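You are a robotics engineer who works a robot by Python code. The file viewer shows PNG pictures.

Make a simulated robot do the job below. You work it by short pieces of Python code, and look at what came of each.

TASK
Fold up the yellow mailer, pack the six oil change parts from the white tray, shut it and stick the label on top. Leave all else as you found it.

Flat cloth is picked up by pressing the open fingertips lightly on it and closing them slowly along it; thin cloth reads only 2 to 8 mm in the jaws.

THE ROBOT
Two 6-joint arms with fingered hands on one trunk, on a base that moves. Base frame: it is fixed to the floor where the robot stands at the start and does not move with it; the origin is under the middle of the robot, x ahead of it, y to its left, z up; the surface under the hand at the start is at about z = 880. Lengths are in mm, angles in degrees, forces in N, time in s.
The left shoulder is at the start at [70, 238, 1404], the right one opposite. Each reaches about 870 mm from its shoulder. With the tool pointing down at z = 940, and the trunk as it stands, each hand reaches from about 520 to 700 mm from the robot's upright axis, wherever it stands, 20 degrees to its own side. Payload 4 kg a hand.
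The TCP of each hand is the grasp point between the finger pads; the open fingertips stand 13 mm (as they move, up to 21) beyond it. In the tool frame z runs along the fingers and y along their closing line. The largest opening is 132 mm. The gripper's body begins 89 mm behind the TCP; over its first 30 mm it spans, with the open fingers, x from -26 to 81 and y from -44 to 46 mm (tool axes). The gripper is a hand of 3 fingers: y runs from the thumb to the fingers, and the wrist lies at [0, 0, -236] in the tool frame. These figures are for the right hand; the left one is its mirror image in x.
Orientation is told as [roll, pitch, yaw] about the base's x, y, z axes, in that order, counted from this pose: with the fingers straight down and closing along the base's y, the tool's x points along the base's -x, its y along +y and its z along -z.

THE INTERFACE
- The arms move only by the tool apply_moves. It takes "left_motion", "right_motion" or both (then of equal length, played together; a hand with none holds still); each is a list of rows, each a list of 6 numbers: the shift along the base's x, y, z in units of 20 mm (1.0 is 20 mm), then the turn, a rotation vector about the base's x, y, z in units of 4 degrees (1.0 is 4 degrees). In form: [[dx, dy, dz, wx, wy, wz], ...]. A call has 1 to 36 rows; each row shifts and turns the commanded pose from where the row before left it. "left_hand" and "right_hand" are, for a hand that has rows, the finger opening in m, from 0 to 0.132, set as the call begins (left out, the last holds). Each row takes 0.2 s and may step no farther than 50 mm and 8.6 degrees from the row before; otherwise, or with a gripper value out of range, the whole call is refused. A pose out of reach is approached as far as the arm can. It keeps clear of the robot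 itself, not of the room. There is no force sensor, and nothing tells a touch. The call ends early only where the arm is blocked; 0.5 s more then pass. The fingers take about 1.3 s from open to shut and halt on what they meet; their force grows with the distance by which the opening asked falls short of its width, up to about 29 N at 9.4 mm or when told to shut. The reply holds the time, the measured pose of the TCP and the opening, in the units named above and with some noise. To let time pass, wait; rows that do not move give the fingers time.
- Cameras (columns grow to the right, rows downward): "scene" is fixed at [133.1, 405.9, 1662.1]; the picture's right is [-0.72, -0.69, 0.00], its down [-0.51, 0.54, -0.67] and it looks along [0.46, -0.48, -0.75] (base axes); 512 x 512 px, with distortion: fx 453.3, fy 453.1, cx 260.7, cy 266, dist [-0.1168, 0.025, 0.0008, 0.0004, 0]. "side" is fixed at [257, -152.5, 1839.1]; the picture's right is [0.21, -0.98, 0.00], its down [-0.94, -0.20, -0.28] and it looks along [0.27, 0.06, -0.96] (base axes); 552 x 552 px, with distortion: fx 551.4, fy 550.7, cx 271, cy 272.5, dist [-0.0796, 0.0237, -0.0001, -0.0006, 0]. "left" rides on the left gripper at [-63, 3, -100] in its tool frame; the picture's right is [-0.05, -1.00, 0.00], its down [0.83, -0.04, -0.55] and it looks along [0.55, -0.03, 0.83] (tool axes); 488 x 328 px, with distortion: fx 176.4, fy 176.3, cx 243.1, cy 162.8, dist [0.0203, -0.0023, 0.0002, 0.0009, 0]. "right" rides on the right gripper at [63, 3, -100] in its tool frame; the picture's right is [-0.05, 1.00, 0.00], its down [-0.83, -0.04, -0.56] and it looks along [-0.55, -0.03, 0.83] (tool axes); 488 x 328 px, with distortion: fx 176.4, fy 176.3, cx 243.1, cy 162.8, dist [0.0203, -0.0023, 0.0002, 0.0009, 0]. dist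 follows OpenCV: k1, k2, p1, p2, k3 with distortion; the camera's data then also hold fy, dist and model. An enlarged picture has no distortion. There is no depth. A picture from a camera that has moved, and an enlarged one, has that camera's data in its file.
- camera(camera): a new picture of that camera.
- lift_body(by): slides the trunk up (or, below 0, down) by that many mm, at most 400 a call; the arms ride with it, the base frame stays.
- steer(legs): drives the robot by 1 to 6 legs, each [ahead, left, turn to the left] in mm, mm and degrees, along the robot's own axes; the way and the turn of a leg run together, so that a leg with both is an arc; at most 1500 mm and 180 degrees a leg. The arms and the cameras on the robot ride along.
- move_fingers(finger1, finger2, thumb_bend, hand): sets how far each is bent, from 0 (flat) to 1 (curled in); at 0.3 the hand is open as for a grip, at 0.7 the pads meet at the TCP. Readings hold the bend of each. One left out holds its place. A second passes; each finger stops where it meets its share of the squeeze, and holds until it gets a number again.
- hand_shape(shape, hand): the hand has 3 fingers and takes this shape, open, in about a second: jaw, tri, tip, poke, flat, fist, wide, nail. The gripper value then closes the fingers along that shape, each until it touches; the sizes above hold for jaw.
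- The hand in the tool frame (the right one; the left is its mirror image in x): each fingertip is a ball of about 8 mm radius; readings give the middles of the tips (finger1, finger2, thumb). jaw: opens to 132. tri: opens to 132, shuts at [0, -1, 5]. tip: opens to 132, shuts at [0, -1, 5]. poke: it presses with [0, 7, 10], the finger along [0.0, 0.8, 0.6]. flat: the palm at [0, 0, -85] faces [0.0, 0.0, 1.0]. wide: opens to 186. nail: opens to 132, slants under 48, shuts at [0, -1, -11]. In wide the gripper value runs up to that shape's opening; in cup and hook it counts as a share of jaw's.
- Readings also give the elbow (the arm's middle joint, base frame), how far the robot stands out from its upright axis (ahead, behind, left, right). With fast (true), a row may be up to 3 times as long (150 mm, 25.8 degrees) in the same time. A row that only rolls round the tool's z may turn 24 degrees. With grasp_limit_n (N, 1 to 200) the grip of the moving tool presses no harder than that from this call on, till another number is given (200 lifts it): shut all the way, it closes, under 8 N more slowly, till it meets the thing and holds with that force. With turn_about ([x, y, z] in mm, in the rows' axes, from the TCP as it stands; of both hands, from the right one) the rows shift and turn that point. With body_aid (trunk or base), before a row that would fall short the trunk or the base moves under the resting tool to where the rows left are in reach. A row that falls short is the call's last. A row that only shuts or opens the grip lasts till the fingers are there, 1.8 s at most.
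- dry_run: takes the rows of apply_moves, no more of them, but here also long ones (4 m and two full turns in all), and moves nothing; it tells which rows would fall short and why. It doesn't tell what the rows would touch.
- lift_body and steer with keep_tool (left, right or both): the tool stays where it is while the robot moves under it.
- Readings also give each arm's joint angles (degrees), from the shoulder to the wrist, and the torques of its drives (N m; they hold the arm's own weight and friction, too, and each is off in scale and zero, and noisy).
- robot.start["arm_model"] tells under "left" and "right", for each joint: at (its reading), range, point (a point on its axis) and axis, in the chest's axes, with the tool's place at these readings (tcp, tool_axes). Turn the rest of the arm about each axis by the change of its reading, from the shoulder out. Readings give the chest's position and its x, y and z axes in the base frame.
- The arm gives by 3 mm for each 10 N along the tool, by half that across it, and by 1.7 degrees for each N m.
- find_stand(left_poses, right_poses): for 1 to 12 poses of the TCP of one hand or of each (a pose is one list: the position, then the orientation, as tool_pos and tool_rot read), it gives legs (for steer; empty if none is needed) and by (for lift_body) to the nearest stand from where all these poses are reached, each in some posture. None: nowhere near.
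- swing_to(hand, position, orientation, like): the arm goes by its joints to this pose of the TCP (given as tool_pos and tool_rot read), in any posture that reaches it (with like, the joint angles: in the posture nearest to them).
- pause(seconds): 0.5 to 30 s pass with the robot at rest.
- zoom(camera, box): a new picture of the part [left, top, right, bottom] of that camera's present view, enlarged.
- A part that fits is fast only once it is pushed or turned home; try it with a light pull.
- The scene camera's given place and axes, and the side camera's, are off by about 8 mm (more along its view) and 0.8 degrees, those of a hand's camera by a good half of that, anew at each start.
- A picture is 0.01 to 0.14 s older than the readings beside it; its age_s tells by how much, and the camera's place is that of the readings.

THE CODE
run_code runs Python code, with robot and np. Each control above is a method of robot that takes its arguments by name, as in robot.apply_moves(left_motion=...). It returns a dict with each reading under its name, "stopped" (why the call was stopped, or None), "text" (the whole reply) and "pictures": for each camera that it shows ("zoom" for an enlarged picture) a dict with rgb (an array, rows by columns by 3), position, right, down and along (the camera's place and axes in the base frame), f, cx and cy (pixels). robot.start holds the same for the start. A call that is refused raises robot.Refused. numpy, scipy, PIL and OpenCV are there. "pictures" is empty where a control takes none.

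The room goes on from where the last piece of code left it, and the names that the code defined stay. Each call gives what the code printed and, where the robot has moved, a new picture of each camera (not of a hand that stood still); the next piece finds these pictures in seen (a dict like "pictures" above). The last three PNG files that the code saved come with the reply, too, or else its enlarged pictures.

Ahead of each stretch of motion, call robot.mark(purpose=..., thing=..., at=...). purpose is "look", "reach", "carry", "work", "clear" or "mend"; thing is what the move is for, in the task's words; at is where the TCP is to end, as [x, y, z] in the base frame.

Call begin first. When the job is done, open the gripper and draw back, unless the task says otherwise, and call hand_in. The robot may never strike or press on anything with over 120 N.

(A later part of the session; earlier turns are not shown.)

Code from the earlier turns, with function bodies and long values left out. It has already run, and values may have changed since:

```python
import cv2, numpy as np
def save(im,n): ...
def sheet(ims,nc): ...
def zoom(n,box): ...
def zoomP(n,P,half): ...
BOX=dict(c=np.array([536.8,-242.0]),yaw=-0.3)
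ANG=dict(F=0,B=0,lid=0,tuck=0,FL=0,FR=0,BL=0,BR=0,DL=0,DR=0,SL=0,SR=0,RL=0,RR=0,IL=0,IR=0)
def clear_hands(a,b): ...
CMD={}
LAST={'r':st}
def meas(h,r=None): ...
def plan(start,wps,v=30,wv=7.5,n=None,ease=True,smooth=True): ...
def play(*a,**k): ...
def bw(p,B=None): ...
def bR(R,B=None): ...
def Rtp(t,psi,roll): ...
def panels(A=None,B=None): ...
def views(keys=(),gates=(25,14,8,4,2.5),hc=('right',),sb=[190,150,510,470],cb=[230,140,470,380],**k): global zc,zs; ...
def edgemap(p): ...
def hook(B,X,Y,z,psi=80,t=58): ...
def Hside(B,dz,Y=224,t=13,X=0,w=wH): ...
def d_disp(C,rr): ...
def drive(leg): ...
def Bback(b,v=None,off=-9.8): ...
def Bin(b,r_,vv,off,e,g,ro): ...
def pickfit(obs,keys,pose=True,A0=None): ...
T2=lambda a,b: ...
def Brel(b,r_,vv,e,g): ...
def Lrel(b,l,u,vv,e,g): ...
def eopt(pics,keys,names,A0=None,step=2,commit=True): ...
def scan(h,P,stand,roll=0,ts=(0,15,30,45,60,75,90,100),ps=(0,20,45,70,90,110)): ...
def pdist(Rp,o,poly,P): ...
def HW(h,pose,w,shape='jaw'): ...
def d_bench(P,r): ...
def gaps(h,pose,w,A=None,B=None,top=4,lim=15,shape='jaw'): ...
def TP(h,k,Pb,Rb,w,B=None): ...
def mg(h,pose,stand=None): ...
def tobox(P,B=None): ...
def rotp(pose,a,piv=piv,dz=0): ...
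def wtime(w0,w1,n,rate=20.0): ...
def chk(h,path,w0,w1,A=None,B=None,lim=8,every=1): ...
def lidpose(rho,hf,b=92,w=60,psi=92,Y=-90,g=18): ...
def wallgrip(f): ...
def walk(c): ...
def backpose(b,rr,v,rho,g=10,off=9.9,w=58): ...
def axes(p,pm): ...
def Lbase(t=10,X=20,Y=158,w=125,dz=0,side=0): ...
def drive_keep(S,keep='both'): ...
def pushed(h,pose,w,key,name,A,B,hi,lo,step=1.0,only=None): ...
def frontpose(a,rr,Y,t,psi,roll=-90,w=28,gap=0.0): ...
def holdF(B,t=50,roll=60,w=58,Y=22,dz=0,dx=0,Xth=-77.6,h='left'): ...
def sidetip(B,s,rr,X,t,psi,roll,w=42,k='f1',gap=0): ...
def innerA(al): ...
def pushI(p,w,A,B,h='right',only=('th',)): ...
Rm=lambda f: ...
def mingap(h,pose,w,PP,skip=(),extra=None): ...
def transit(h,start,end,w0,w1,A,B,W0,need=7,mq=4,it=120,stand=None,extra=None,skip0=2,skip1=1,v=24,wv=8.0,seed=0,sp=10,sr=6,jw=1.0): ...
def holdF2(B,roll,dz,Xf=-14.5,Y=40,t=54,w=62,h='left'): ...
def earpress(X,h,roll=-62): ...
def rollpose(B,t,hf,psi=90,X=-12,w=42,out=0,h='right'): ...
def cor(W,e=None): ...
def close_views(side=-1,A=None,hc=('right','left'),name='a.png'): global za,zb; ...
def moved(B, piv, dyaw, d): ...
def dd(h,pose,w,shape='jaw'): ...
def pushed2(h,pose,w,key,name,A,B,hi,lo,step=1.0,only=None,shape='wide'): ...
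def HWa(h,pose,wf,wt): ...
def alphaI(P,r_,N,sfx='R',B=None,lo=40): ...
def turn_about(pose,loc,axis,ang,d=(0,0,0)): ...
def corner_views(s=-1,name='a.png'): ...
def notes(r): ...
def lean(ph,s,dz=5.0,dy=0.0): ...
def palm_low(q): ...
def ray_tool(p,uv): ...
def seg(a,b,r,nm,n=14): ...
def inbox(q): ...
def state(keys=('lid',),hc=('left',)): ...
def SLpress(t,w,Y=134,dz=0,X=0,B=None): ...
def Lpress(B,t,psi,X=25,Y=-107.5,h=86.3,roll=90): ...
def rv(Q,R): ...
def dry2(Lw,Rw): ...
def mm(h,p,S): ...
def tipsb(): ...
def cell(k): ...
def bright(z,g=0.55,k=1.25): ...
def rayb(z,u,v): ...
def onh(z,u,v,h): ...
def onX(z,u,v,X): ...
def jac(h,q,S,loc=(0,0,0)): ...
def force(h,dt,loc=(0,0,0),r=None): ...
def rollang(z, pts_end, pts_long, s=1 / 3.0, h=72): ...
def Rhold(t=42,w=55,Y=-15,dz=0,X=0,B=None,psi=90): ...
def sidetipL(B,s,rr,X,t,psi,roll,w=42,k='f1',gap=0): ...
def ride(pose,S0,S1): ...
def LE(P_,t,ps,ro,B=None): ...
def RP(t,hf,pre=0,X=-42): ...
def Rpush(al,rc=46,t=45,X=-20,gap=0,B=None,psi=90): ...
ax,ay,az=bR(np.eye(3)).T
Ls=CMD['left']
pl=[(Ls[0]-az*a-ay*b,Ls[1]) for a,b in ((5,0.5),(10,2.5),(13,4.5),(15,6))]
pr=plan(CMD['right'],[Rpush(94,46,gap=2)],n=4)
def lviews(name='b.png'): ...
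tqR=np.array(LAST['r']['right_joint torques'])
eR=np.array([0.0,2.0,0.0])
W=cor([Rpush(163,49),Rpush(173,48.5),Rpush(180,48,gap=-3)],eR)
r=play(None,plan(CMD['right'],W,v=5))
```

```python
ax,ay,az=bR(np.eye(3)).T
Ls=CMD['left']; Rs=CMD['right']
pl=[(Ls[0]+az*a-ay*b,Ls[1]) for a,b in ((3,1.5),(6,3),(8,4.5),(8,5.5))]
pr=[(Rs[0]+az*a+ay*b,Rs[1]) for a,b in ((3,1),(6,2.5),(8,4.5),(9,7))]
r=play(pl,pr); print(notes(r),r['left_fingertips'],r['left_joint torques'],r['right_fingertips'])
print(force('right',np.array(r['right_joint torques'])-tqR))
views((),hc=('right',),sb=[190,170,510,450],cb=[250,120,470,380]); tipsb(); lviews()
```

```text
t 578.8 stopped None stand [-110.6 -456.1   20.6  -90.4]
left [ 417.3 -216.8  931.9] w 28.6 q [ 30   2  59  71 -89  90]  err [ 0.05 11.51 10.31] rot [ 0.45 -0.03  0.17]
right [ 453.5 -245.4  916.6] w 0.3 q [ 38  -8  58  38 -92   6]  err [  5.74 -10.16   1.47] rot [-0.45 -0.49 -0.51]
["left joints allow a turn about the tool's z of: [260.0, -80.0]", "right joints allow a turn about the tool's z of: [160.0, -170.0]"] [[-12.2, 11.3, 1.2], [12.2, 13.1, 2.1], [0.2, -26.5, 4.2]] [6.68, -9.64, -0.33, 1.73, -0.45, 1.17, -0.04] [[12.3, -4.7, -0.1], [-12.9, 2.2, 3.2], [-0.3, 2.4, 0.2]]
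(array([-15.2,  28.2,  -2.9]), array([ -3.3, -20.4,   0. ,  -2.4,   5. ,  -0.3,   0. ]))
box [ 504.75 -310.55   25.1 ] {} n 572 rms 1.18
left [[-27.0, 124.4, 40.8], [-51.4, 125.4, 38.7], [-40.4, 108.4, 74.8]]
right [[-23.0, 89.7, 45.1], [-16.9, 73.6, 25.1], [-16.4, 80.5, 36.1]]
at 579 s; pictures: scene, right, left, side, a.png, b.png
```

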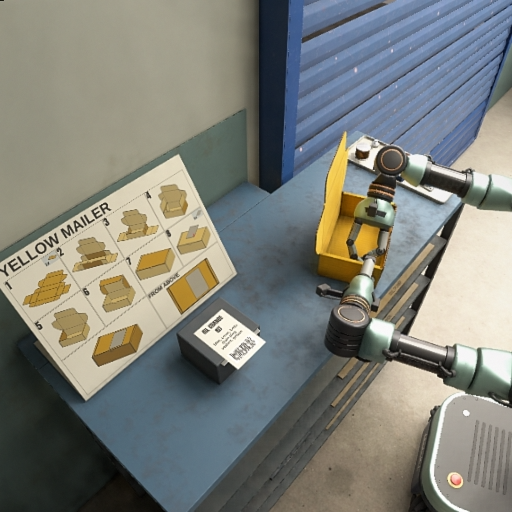

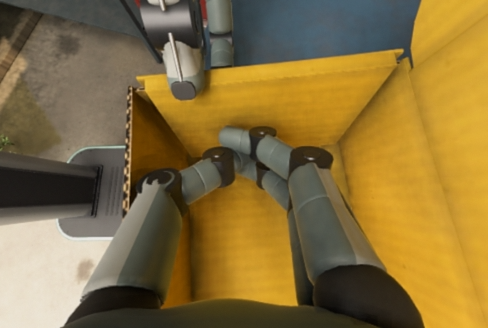

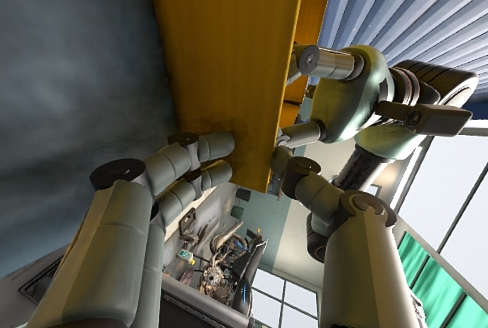

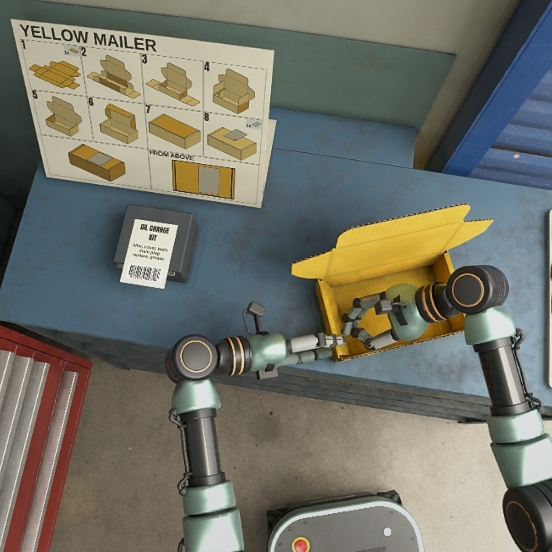

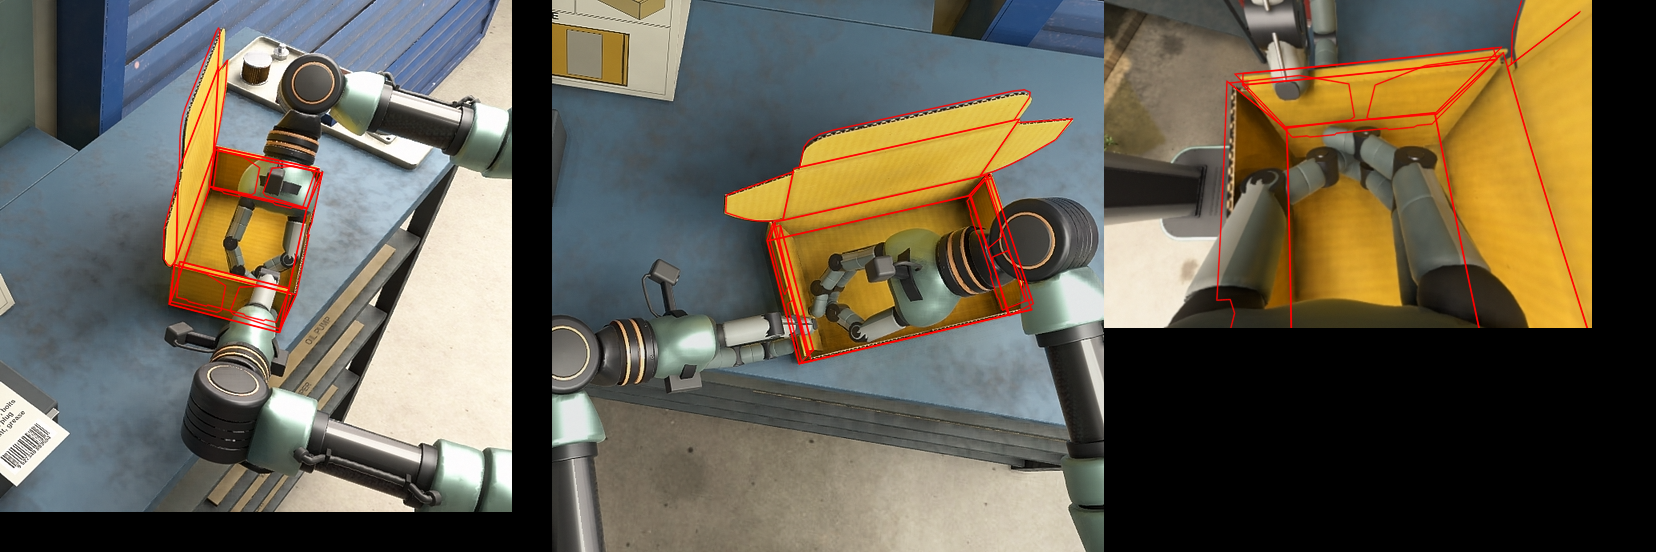

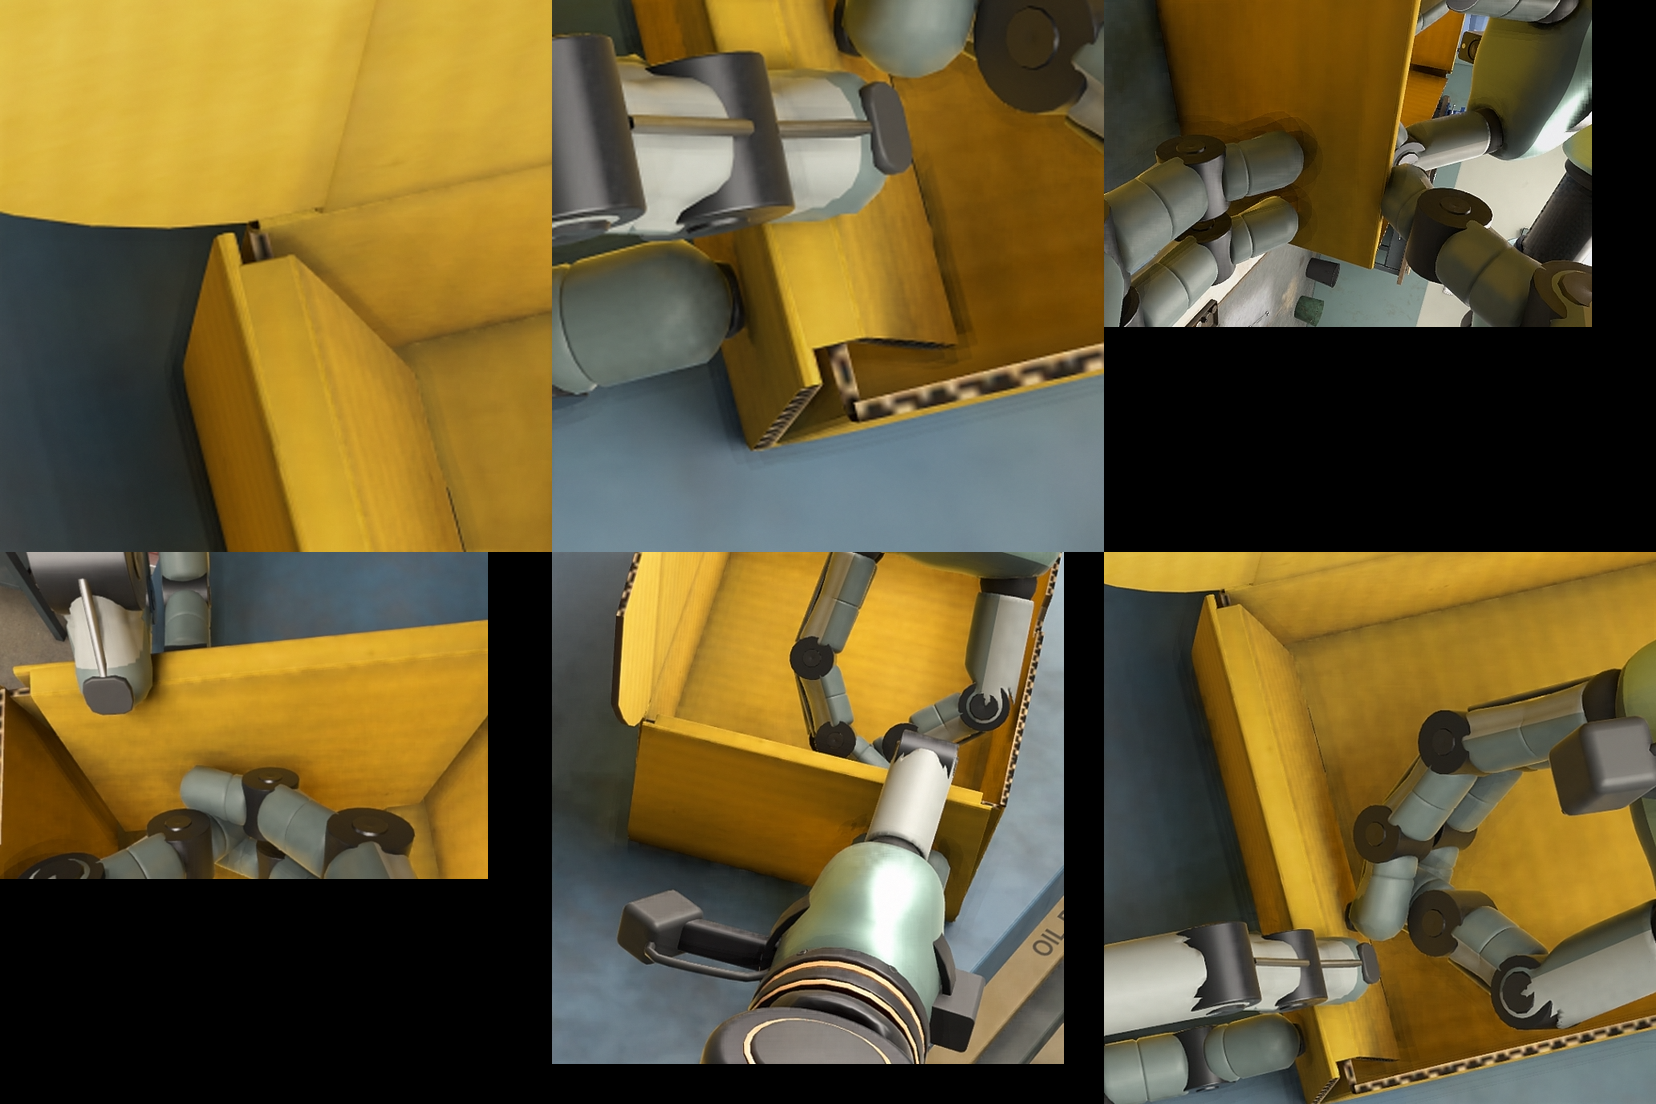

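```python
def Rlow(Y,h=14,t=44,X=-36,roll=0,B=None):
    B=B or BOX; Rb=Rtp(t,90,roll); return (bw(np.array([X,Y,h])-Rb@np.array([0,0,4.5]),B),bR(Rb,B))
for t in (38,44,50):
  for Y,al in ((72,156),(80,163),(96,180)):
    p=Rlow(Y,14,t); print(t,Y,mg('right',p),gaps('right',p,-14,{**ANG,'RL':95,'IL':al-95},top=5,lim=14),clear_hands(('left',*meas('left'),25),('right',*p,-14)))
print(np.round(tobox(meas('right')[0])),np.round(tobox(CMD['right'][0])))
```

```text
38 72 (12, [36, -9, 60, 31, -95, 94]) [(-2.2, 'IL', 'thtip', 64, 36), (1.6, 'base', 'f1tip', -24, 71), (4.1, 'bench', 'f1tip'), (8.0, 'F', 'f2', 31, -20)] ('thtip-th', 24.1)
38 80 (10, [36, -10, 60, 30, -95, 94]) [(-2.1, 'IL', 'thtip', 60, 36), (1.6, 'base', 'f1tip', -24, 79), (4.1, 'bench', 'f1tip'), (8.0, 'F', 'f2', 31, -28)] ('thtip-th', 16.6)
38 96 (6, [36, -12, 59, 29, -94, 95]) [(-4.1, 'IL', 'th', 31, 36), (0.0, 'FL', 'th', 33, 34), (1.6, 'base', 'f1tip', -23, 95), (2.5, 'SL', 'th', 37, 36), (4.1, 'bench', 'f1tip')] ('thtip-th', 0.7)
44 72 (16, [36, -7, 57, 39, -93, 92]) [(-2.1, 'IL', 'thtip', 64, 36), (1.5, 'base', 'f1tip', -23, 71), (4.0, 'bench', 'f1tip'), (7.6, 'F', 'f2', 25, -18)] ('thtip-th', 28.1)
44 80 (15, [36, -7, 57, 38, -93, 92]) [(-2.0, 'IL', 'thtip', 60, 36), (1.5, 'base', 'f1tip', -24, 79), (4.0, 'bench', 'f1tip'), (7.6, 'F', 'f2', 25, -26)] ('thtip-th', 20.7)
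44 96 (11, [36, -9, 57, 37, -92, 93]) [(-1.5, 'IL', 'th', 31, 36), (1.5, 'base', 'f1tip', -24, 95), (2.7, 'FL', 'th', 33, 35), (4.0, 'bench', 'f1tip'), (5.2, 'SL', 'th', 37, 36)] ('thtip-th', 6.4)
50 72 (18, [37, -4, 54, 46, -92, 89]) [(-2.0, 'IL', 'thtip', 63, 35), (-1.0, 'base', 'f1', -23, 46), (1.5, 'bench', 'f1'), (6.7, 'F', 'palm', 61, 28)] ('thtip-th', 31.2)
50 80 (17, [37, -5, 54, 46, -91, 89]) [(-1.9, 'IL', 'thtip', 60, 35), (-1.0, 'base', 'f1', -23, 54), (1.5, 'bench', 'f1'), (6.7, 'F', 'palm', 61, 20)] ('thtip-th', 24.4)
50 96 (15, [37, -7, 53, 44, -90, 90]) [(-1.0, 'base', 'f1', -23, 70), (-0.6, 'IL', 'thtip', 55, 35), (1.5, 'bench', 'f1'), (3.6, 'FL', 'thtip', 31, 10), (6.1, 'SL', 'thtip', 13, 35)] ('thtip-th', 10.8)
[-19.  81.  36.] [-20.  92.  35.]
at 579 s; pictures: none, as the robot has not moved
```

```python
ANG.update(RL=100,IL=63)
def touchY(h,t,X,roll,over=3,w=-6):
    for Y in np.arange(55,100,0.5):
        p=Rlow(Y,h,t,X,roll); P_,r_,N=HW('right',p,w); Rp,o,poly=panels()['IL']
        if (pdist(Rp,o,poly,P_)[0]-r_-1.25).min()<=-over: return Y
KW=[(33,45,-20,-90),(30,45,-22,-68),(26,46,-25,-45),(22,46,-29,-22),(18,47,-33,0)]
W=[]
for h_,t,X,ro in KW:
    Y=touchY(h_,t,X,ro); p=Rlow(Y,h_,t,X,ro); W.append(p); print(h_,Y,np.round(tobox(p[0])),mg('right',p)[0],gaps('right',p,-6,top=4,lim=10))
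eR=np.array([0.0,1.5,0.0]); W=cor(W,eR)
ax,ay,az=bR(np.eye(3)).T
Ls=CMD['left']
pr=plan(CMD['right'],W[:1],n=3)+plan(W[0],W[1:],v=10,wv=8)
pl=[(Ls[0]-az*a+ay*b,Ls[1]) for a,b in ((1,2.5),(2,5.5),(3,7.5))]
robot.mark(purpose='mend',thing='yellow mailer (push the left inner wall at its foot)',at=[float(x) for x in pr[-1][0]])
r=play(pl,pr); print(notes(r),r['left_fingertips'],r['left_joint torques'],r['right_fingertips'])
views((),hc=('right',),sb=[190,170,510,450],cb=[250,120,470,380]); tipsb(); lviews()
```

```text
33 82.0 [-20.  79.  36.] 15 [(-3.0, 'IL', 'f1tip', 31, 14), (7.2, 'F', 'th', 63, -48)]
30 83.0 [-22.  80.  33.] 15 [(-3.5, 'IL', 'f1tip', 36, 12), (8.0, 'F', 'th', 68, -57), (9.3, 'base', 'f2tip', -21, 73)]
26 84.0 [-25.  81.  29.] 15 [(-3.4, 'IL', 'f1tip', 44, 12), (5.7, 'base', 'f2tip', -29, 75), (8.2, 'bench', 'f2tip')]
22 82.5 [-29.  79.  25.] 16 [(-3.4, 'IL', 'thtip', 48, 31), (3.0, 'base', 'f2', -31, 52), (5.5, 'bench', 'f2')]
18 81.0 [-33.  78.  21.] 16 [(-3.2, 'IL', 'thtip', 52, 32), (0.6, 'base', 'f1', -20, 53), (3.1, 'bench', 'f1')]
t 582.7 stopped None stand [-110.5 -456.1   20.6  -90.5]
left [ 419.8 -214.4  932.6] w 27.0 q [ 31   2  57  72 -89  88]  err [ 5.73  7.11 14.01] rot [-0.35 -0.47 -0.03]
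right [ 442.5 -253.7  903.5] w 0.3 q [ 37  -6  56  42 -92  91]  err [ 0.6  -1.02  2.23] rot [ 0.08 -0.4  -0.  ]
["left joints allow a turn about the tool's z of: [260.0, -80.0]", "right joints allow a turn about the tool's z of: [80.0, -260.0]"] [[-12.0, 11.3, 0.5], [11.9, 11.4, 1.8], [0.3, -28.2, 4.4]] [4.32, 0.99, -0.51, 0.99, -2.7, 0.16, 0.02] [[12.1, -4.9, 1.3], [-12.9, 2.2, 3.2], [-0.2, 1.6, 0.8]]
box [ 506.55 -310.94   24.78] {} n 575 rms 1.25
left [[-26.1, 126.9, 41.7], [-50.0, 126.9, 41.0], [-39.4, 110.1, 77.3]]
right [[-22.1, 83.2, 26.1], [-47.0, 79.6, 19.4], [-34.3, 78.3, 21.6]]
at 592 s; pictures: scene, right, side, a.png, b.png
```

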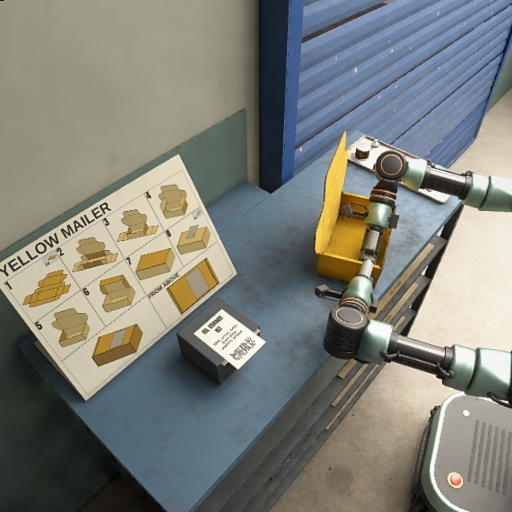

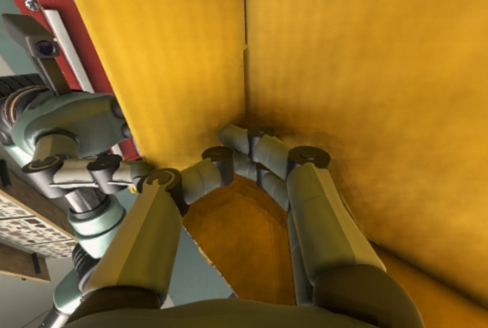

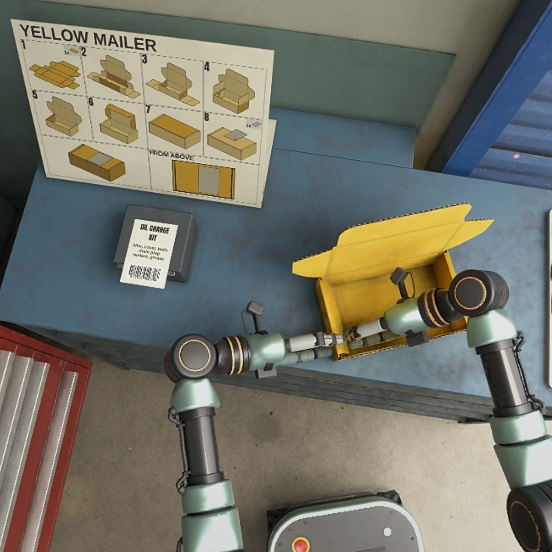

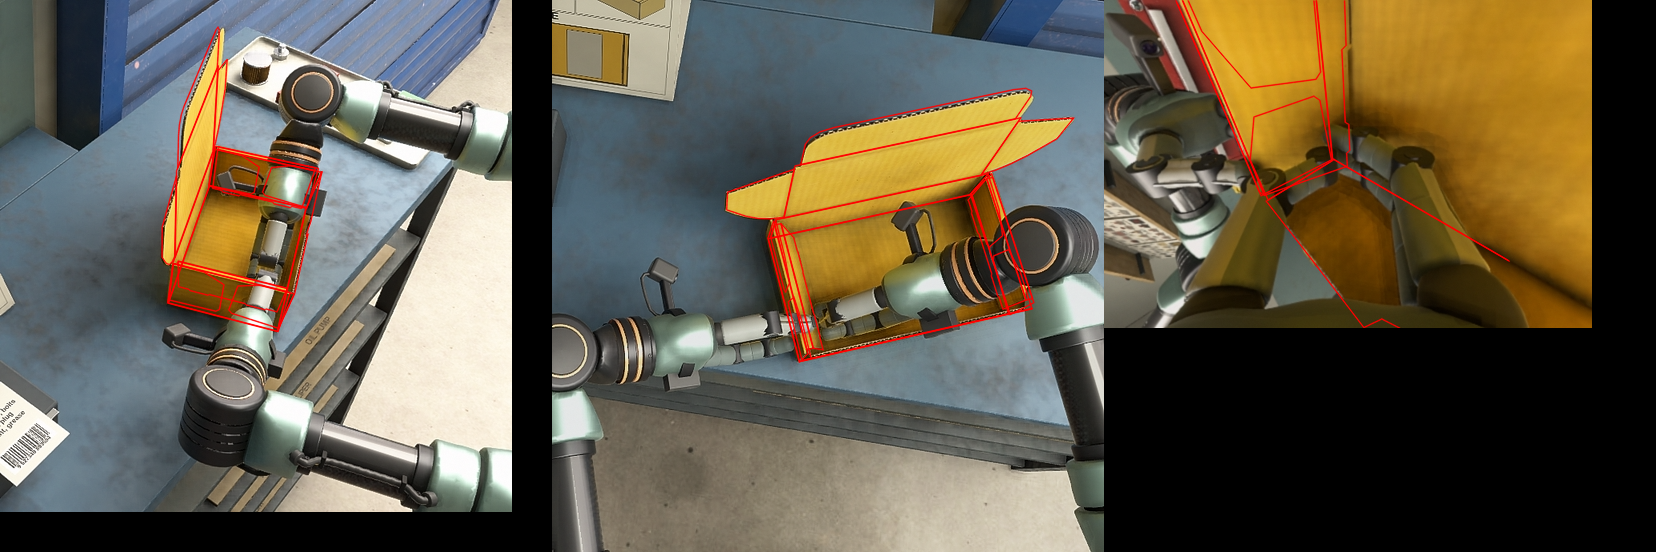

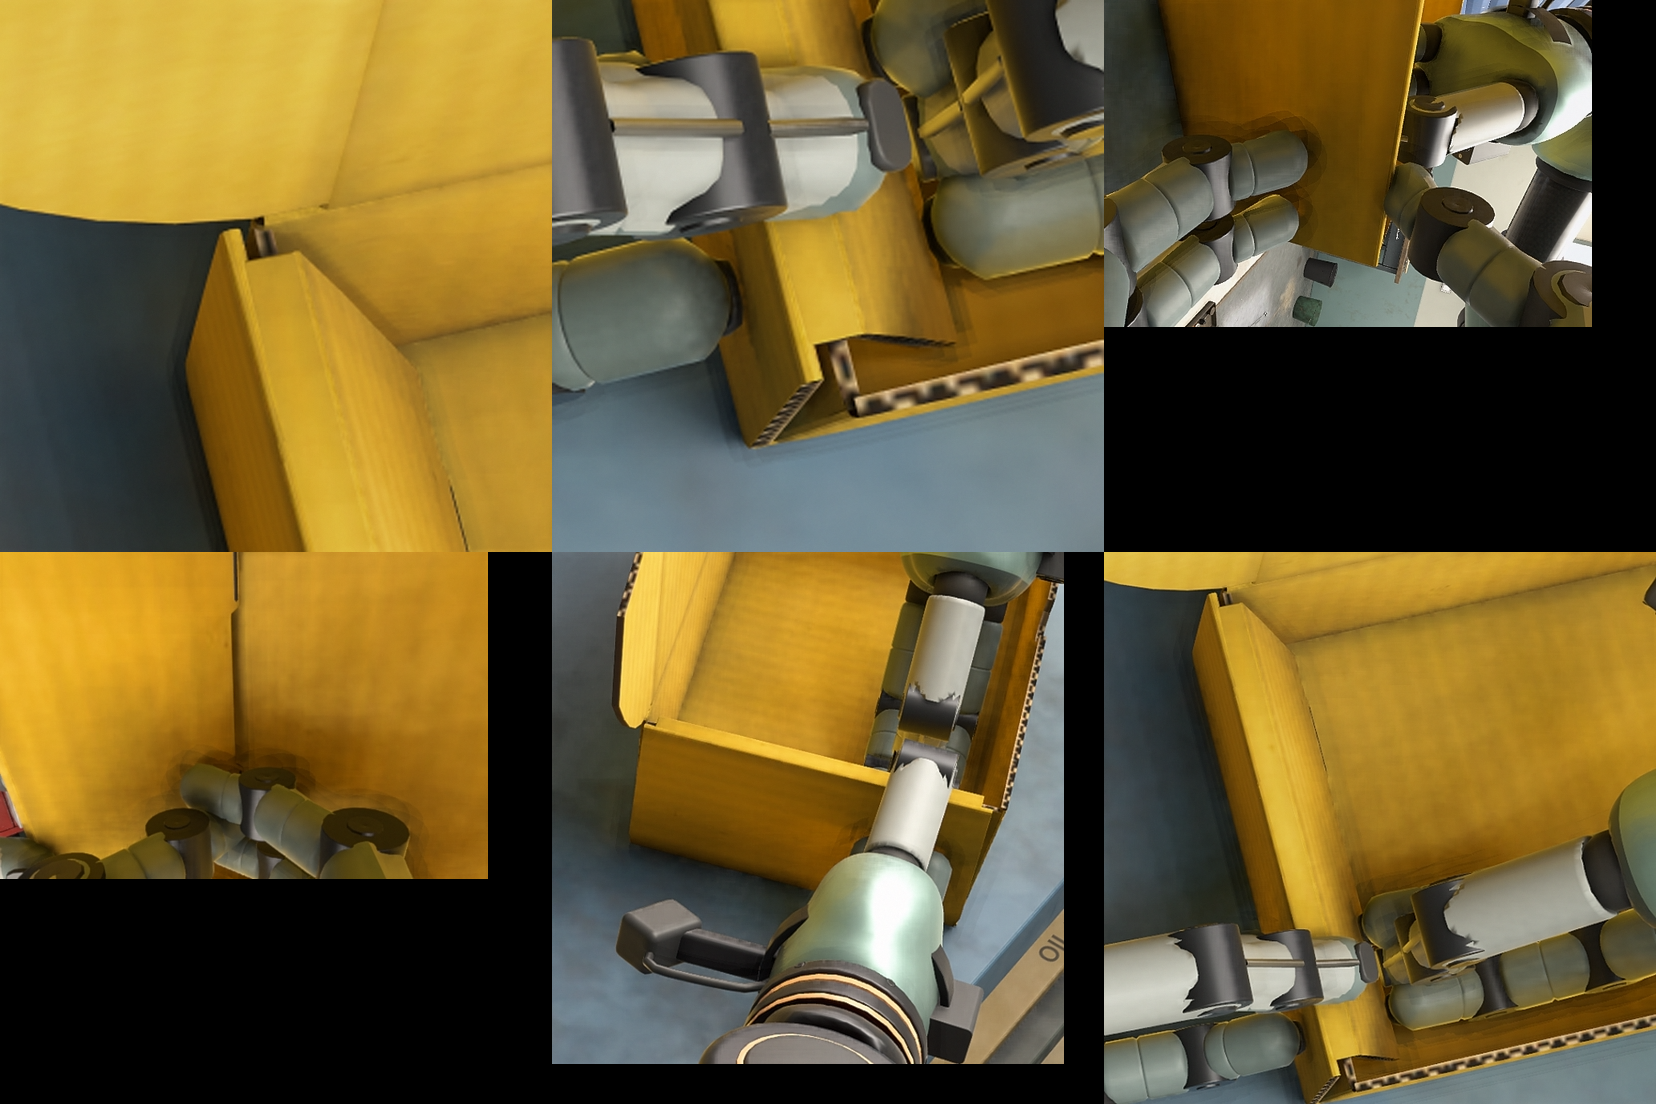

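```python
ax,ay,az=bR(np.eye(3)).T
Ls=CMD['left']; Rs=CMD['right']
pl=[(Ls[0]+az*a-ay*b,Ls[1]) for a,b in ((4,1.5),(8,3.5),(11,6),(12,8),(12,9.5),(12,10.5))]
pr=[(Rs[0]+az*a+ay*b,Rs[1]) for a,b in ((0.5,2.5),(1,6.5),(1.5,11),(2,16),(2,20),(2,23))]
robot.mark(purpose='work',thing='yellow mailer (press the left inner wall out against the ears)',at=[float(x) for x in pr[-1][0]])
tqR=np.array(LAST['r']['right_joint torques'])
r=play(pl,pr); print(notes(r),r['left_fingertips'],r['left_joint torques'],r['right_fingertips'])
print(force('right',np.array(r['right_joint torques'])-tqR))
ANG.update(RL=85,IL=93)
views((),hc=('right',),sb=[190,170,510,450],cb=[250,120,470,380]); tipsb(); lviews()
save(sheet([bright(zoom('right',[180,0,310,90]),0.7,1.1),bright(zoom('right',[170,70,300,160]),0.6,1.15)],2),'c.png')
```

```text
t 594.8 stopped None stand [-110.5 -456.1   20.6  -92.2]
left [ 420.4 -217.8  939.1] w 27.4 q [ 30   2  61  70 -89  91]  err [ 1.93 13.25  8.51] rot [0.54 0.   0.27]
right [ 437.6 -241.2  902.2] w 0.3 q [ 37  -8  56  40 -92  92]  err [ 5.35 -9.4  -1.07] rot [-0.28 -0.35 -0.3 ]
["left joints allow a turn about the tool's z of: [260.0, -80.0]", "right joints allow a turn about the tool's z of: [80.0, -260.0]"] [[-12.4, 16.9, 2.7], [11.4, 18.8, 4.7], [0.4, -23.7, 4.1]] [6.53, -9.9, -0.59, 2.3, 0.89, -0.4, -0.08] [[11.7, -2.3, 0.9], [-11.7, 3.0, 3.8], [-0.1, 2.7, 0.9]]
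(array([-5.7, 22.3, -4. ]), array([ -1. , -13.4,   0. ,  -1.2,   2.9,   1.1,   0. ]))
box [ 507.07 -311.98   24.96] {} n 562 rms 1.27
left [[-26.2, 125.1, 42.2], [-50.0, 125.0, 39.6], [-39.9, 109.5, 79.4]]
right [[-21.4, 95.7, 23.1], [-44.8, 94.2, 17.2], [-33.2, 92.3, 19.4]]
at 605 s; pictures: scene, right, left, side, a.png, b.png, c.png
```

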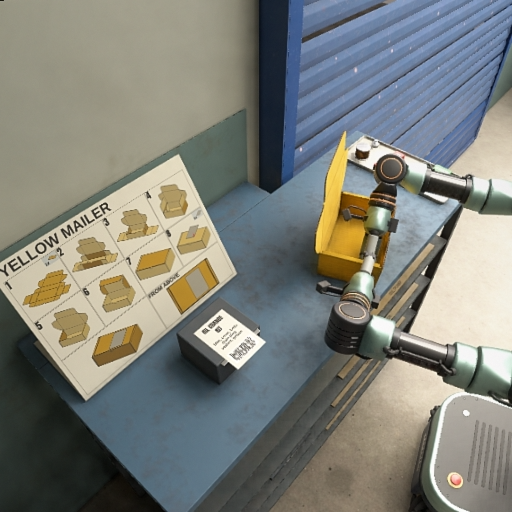

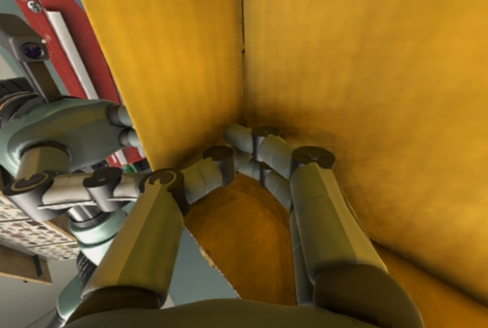

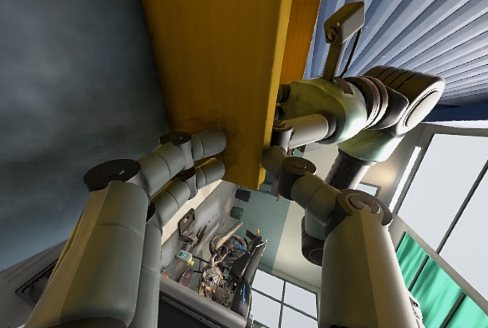

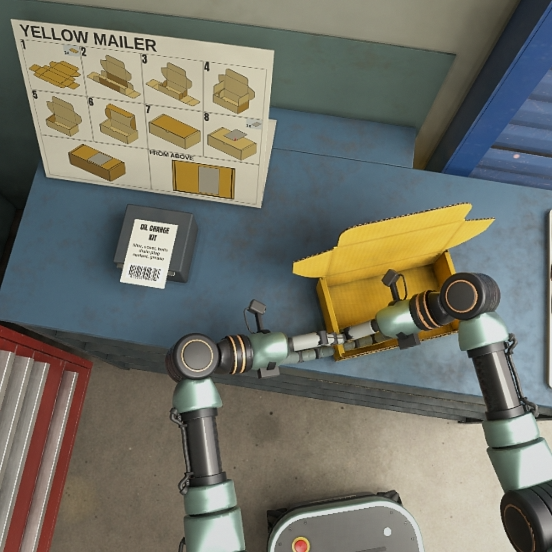

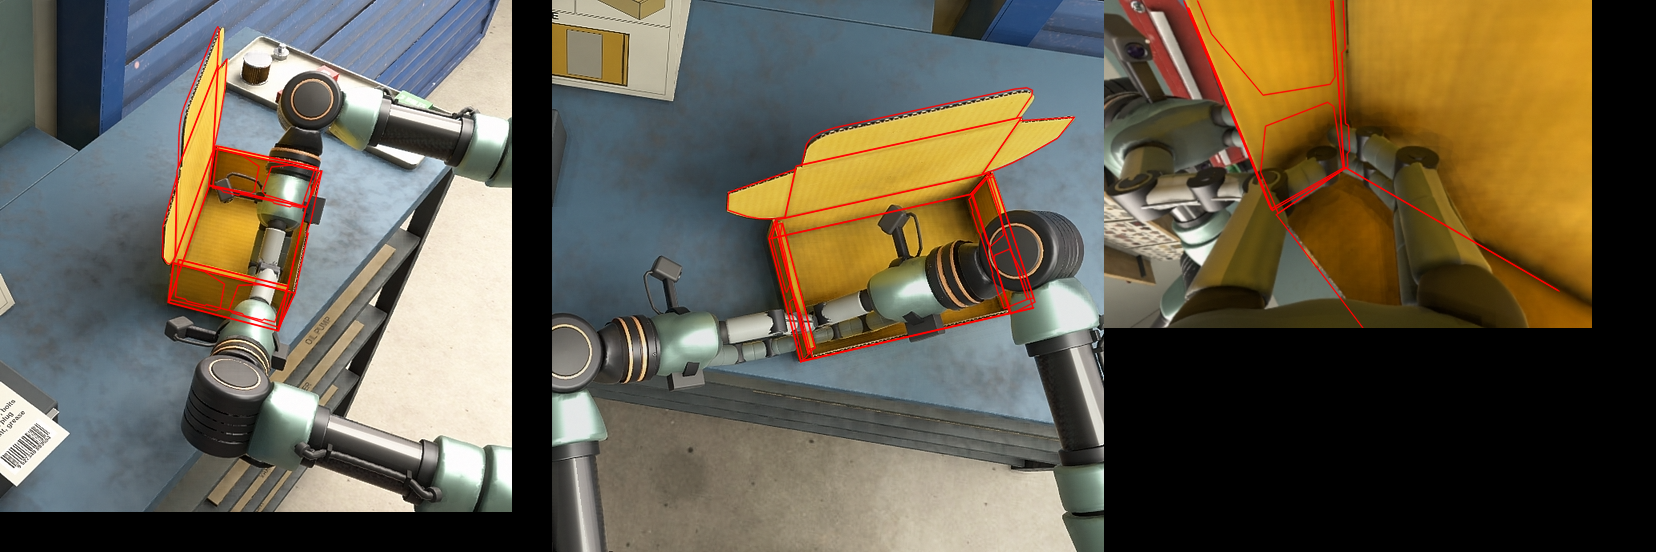

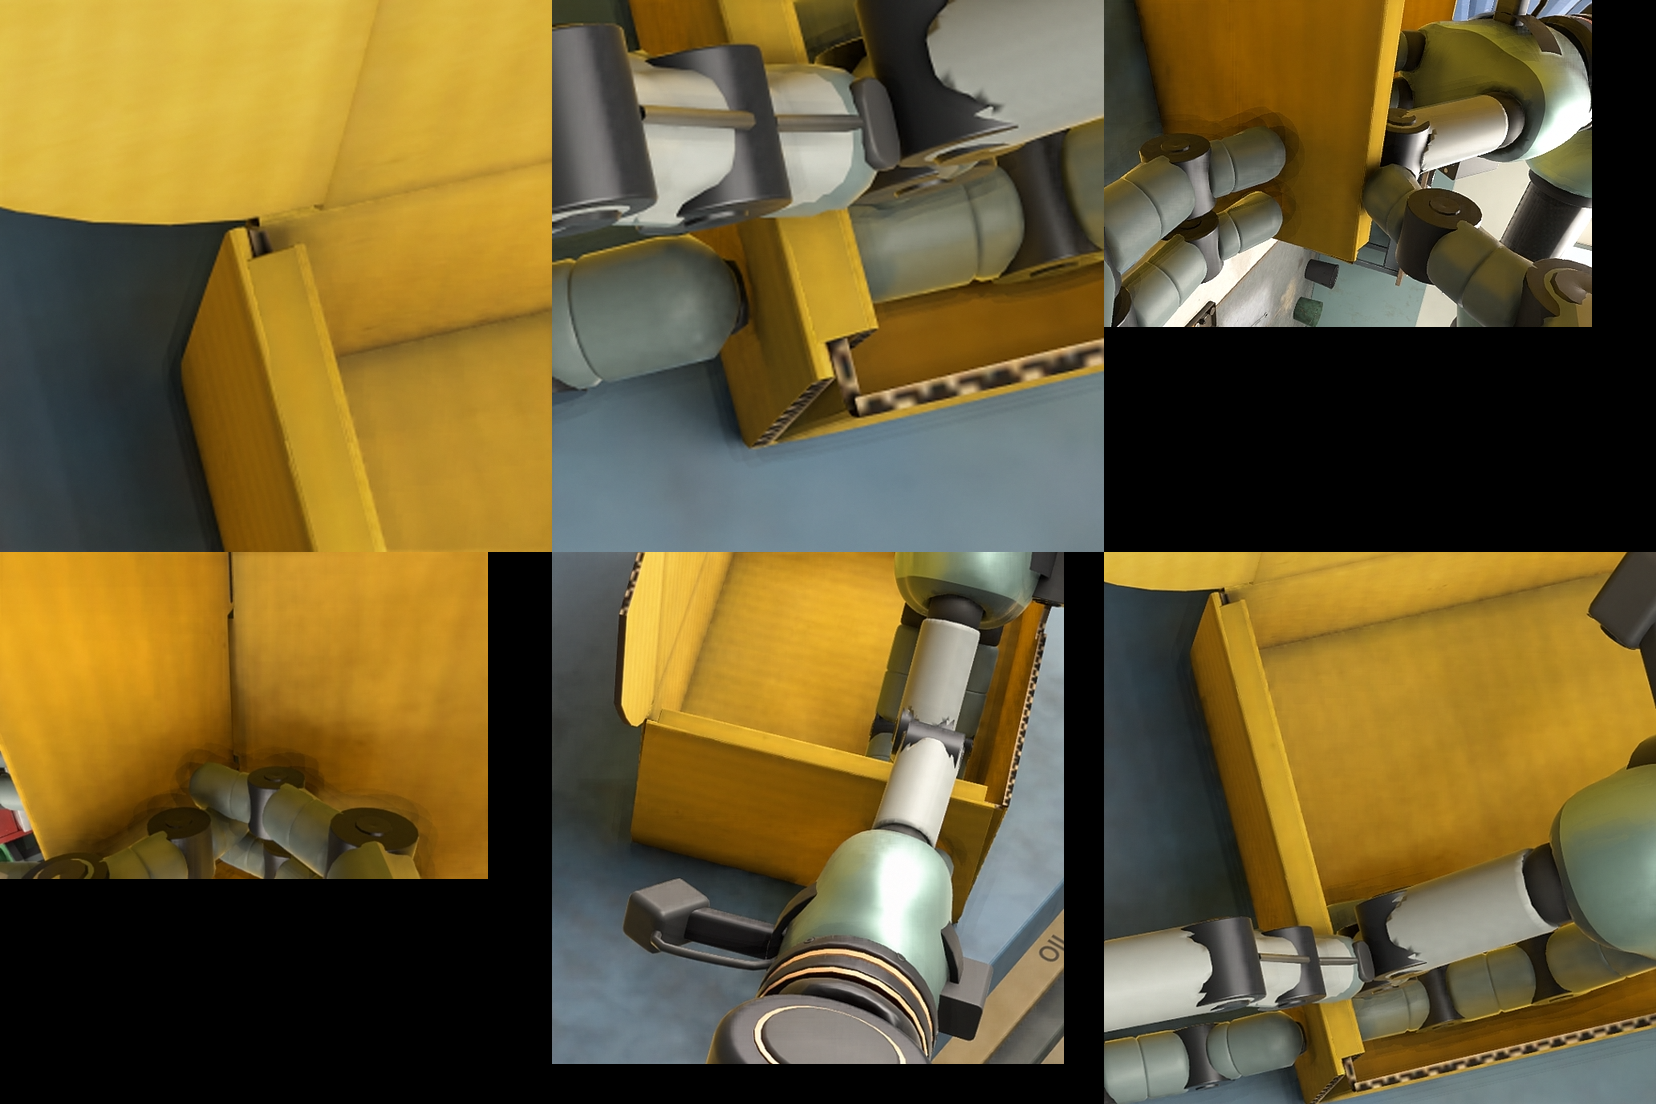

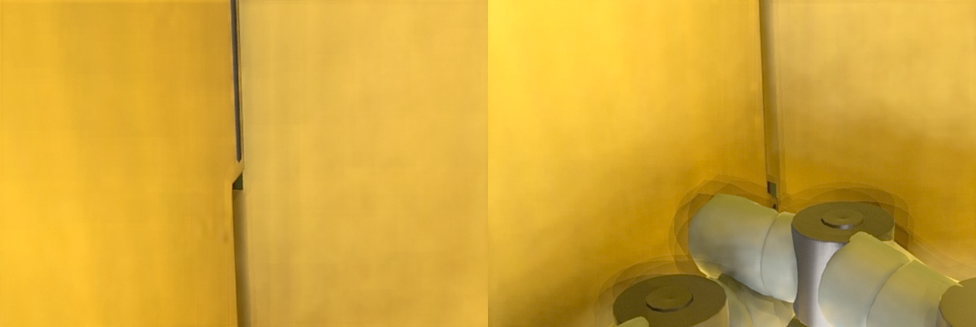

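```python
Ls=CMD['left']; Rs=CMD['right']
pl=[(Ls[0]-az*a+ay*b,Ls[1]) for a,b in ((4,1.5),(10,3.5),(16,5),(22,5.5),(27,5.5),(30,5.5))]
pr=[(Rs[0]-az*a-ay*b,Rs[1]) for a,b in ((0.5,1.5),(1,3),(1.5,4.5),(2,4.5),(2,4.5),(2,4.5))]
robot.mark(purpose='work',thing='yellow mailer (press the left inner wall down into its slots)',at=[float(x) for x in pl[-1][0]])
r=play(pl,pr); print(notes(r),r['left_fingertips'],r['left_joint torques'],r['right_fingertips'])
views((),hc=('right',),sb=[190,170,510,450],cb=[250,120,470,380]); tipsb(); lviews()
save(sheet([bright(zoom('right',[200,0,290,60]),0.7,1.1),bright(zoom('right',[200,90,290,150]),0.6,1.15)],2),'c.png')
```

```text
t 608.5 stopped None stand [-110.5 -456.    20.6  -90.2]
left [ 418.1 -213.3  922.8] w 41.0 q [ 32   3  52  74 -88  84]  err [ 1.93 12.75 22.21] rot [-2.11 -1.72 -0.05]
right [ 436.5 -241.5  902.5] w 0.3 q [ 37  -8  56  40 -92  92]  err [ 2.36 -5.61  1.23] rot [-0.15 -0.4  -0.3 ]
["left joints allow a turn about the tool's z of: [250.0, -80.0]", "right joints allow a turn about the tool's z of: [80.0, -260.0]"] [[-11.3, 16.0, 4.5], [11.7, 15.1, 4.4], [0.0, -39.3, 4.5]] [-0.92, -4.05, -0.6, -2.65, -6.64, 0.65, -0.03] [[11.9, -0.5, 1.4], [-11.6, 4.5, 3.4], [-0.2, 1.3, 1.9]]
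box [ 507.22 -312.23   25.01] {} n 566 rms 1.27
left [[-27.4, 127.5, 26.2], [-50.4, 128.5, 26.7], [-40.3, 110.7, 78.5]]
right [[-22.3, 95.3, 21.8], [-45.8, 93.4, 16.6], [-34.4, 94.5, 20.0]]
at 619 s; pictures: scene, left, side, a.png, b.png, c.png
```

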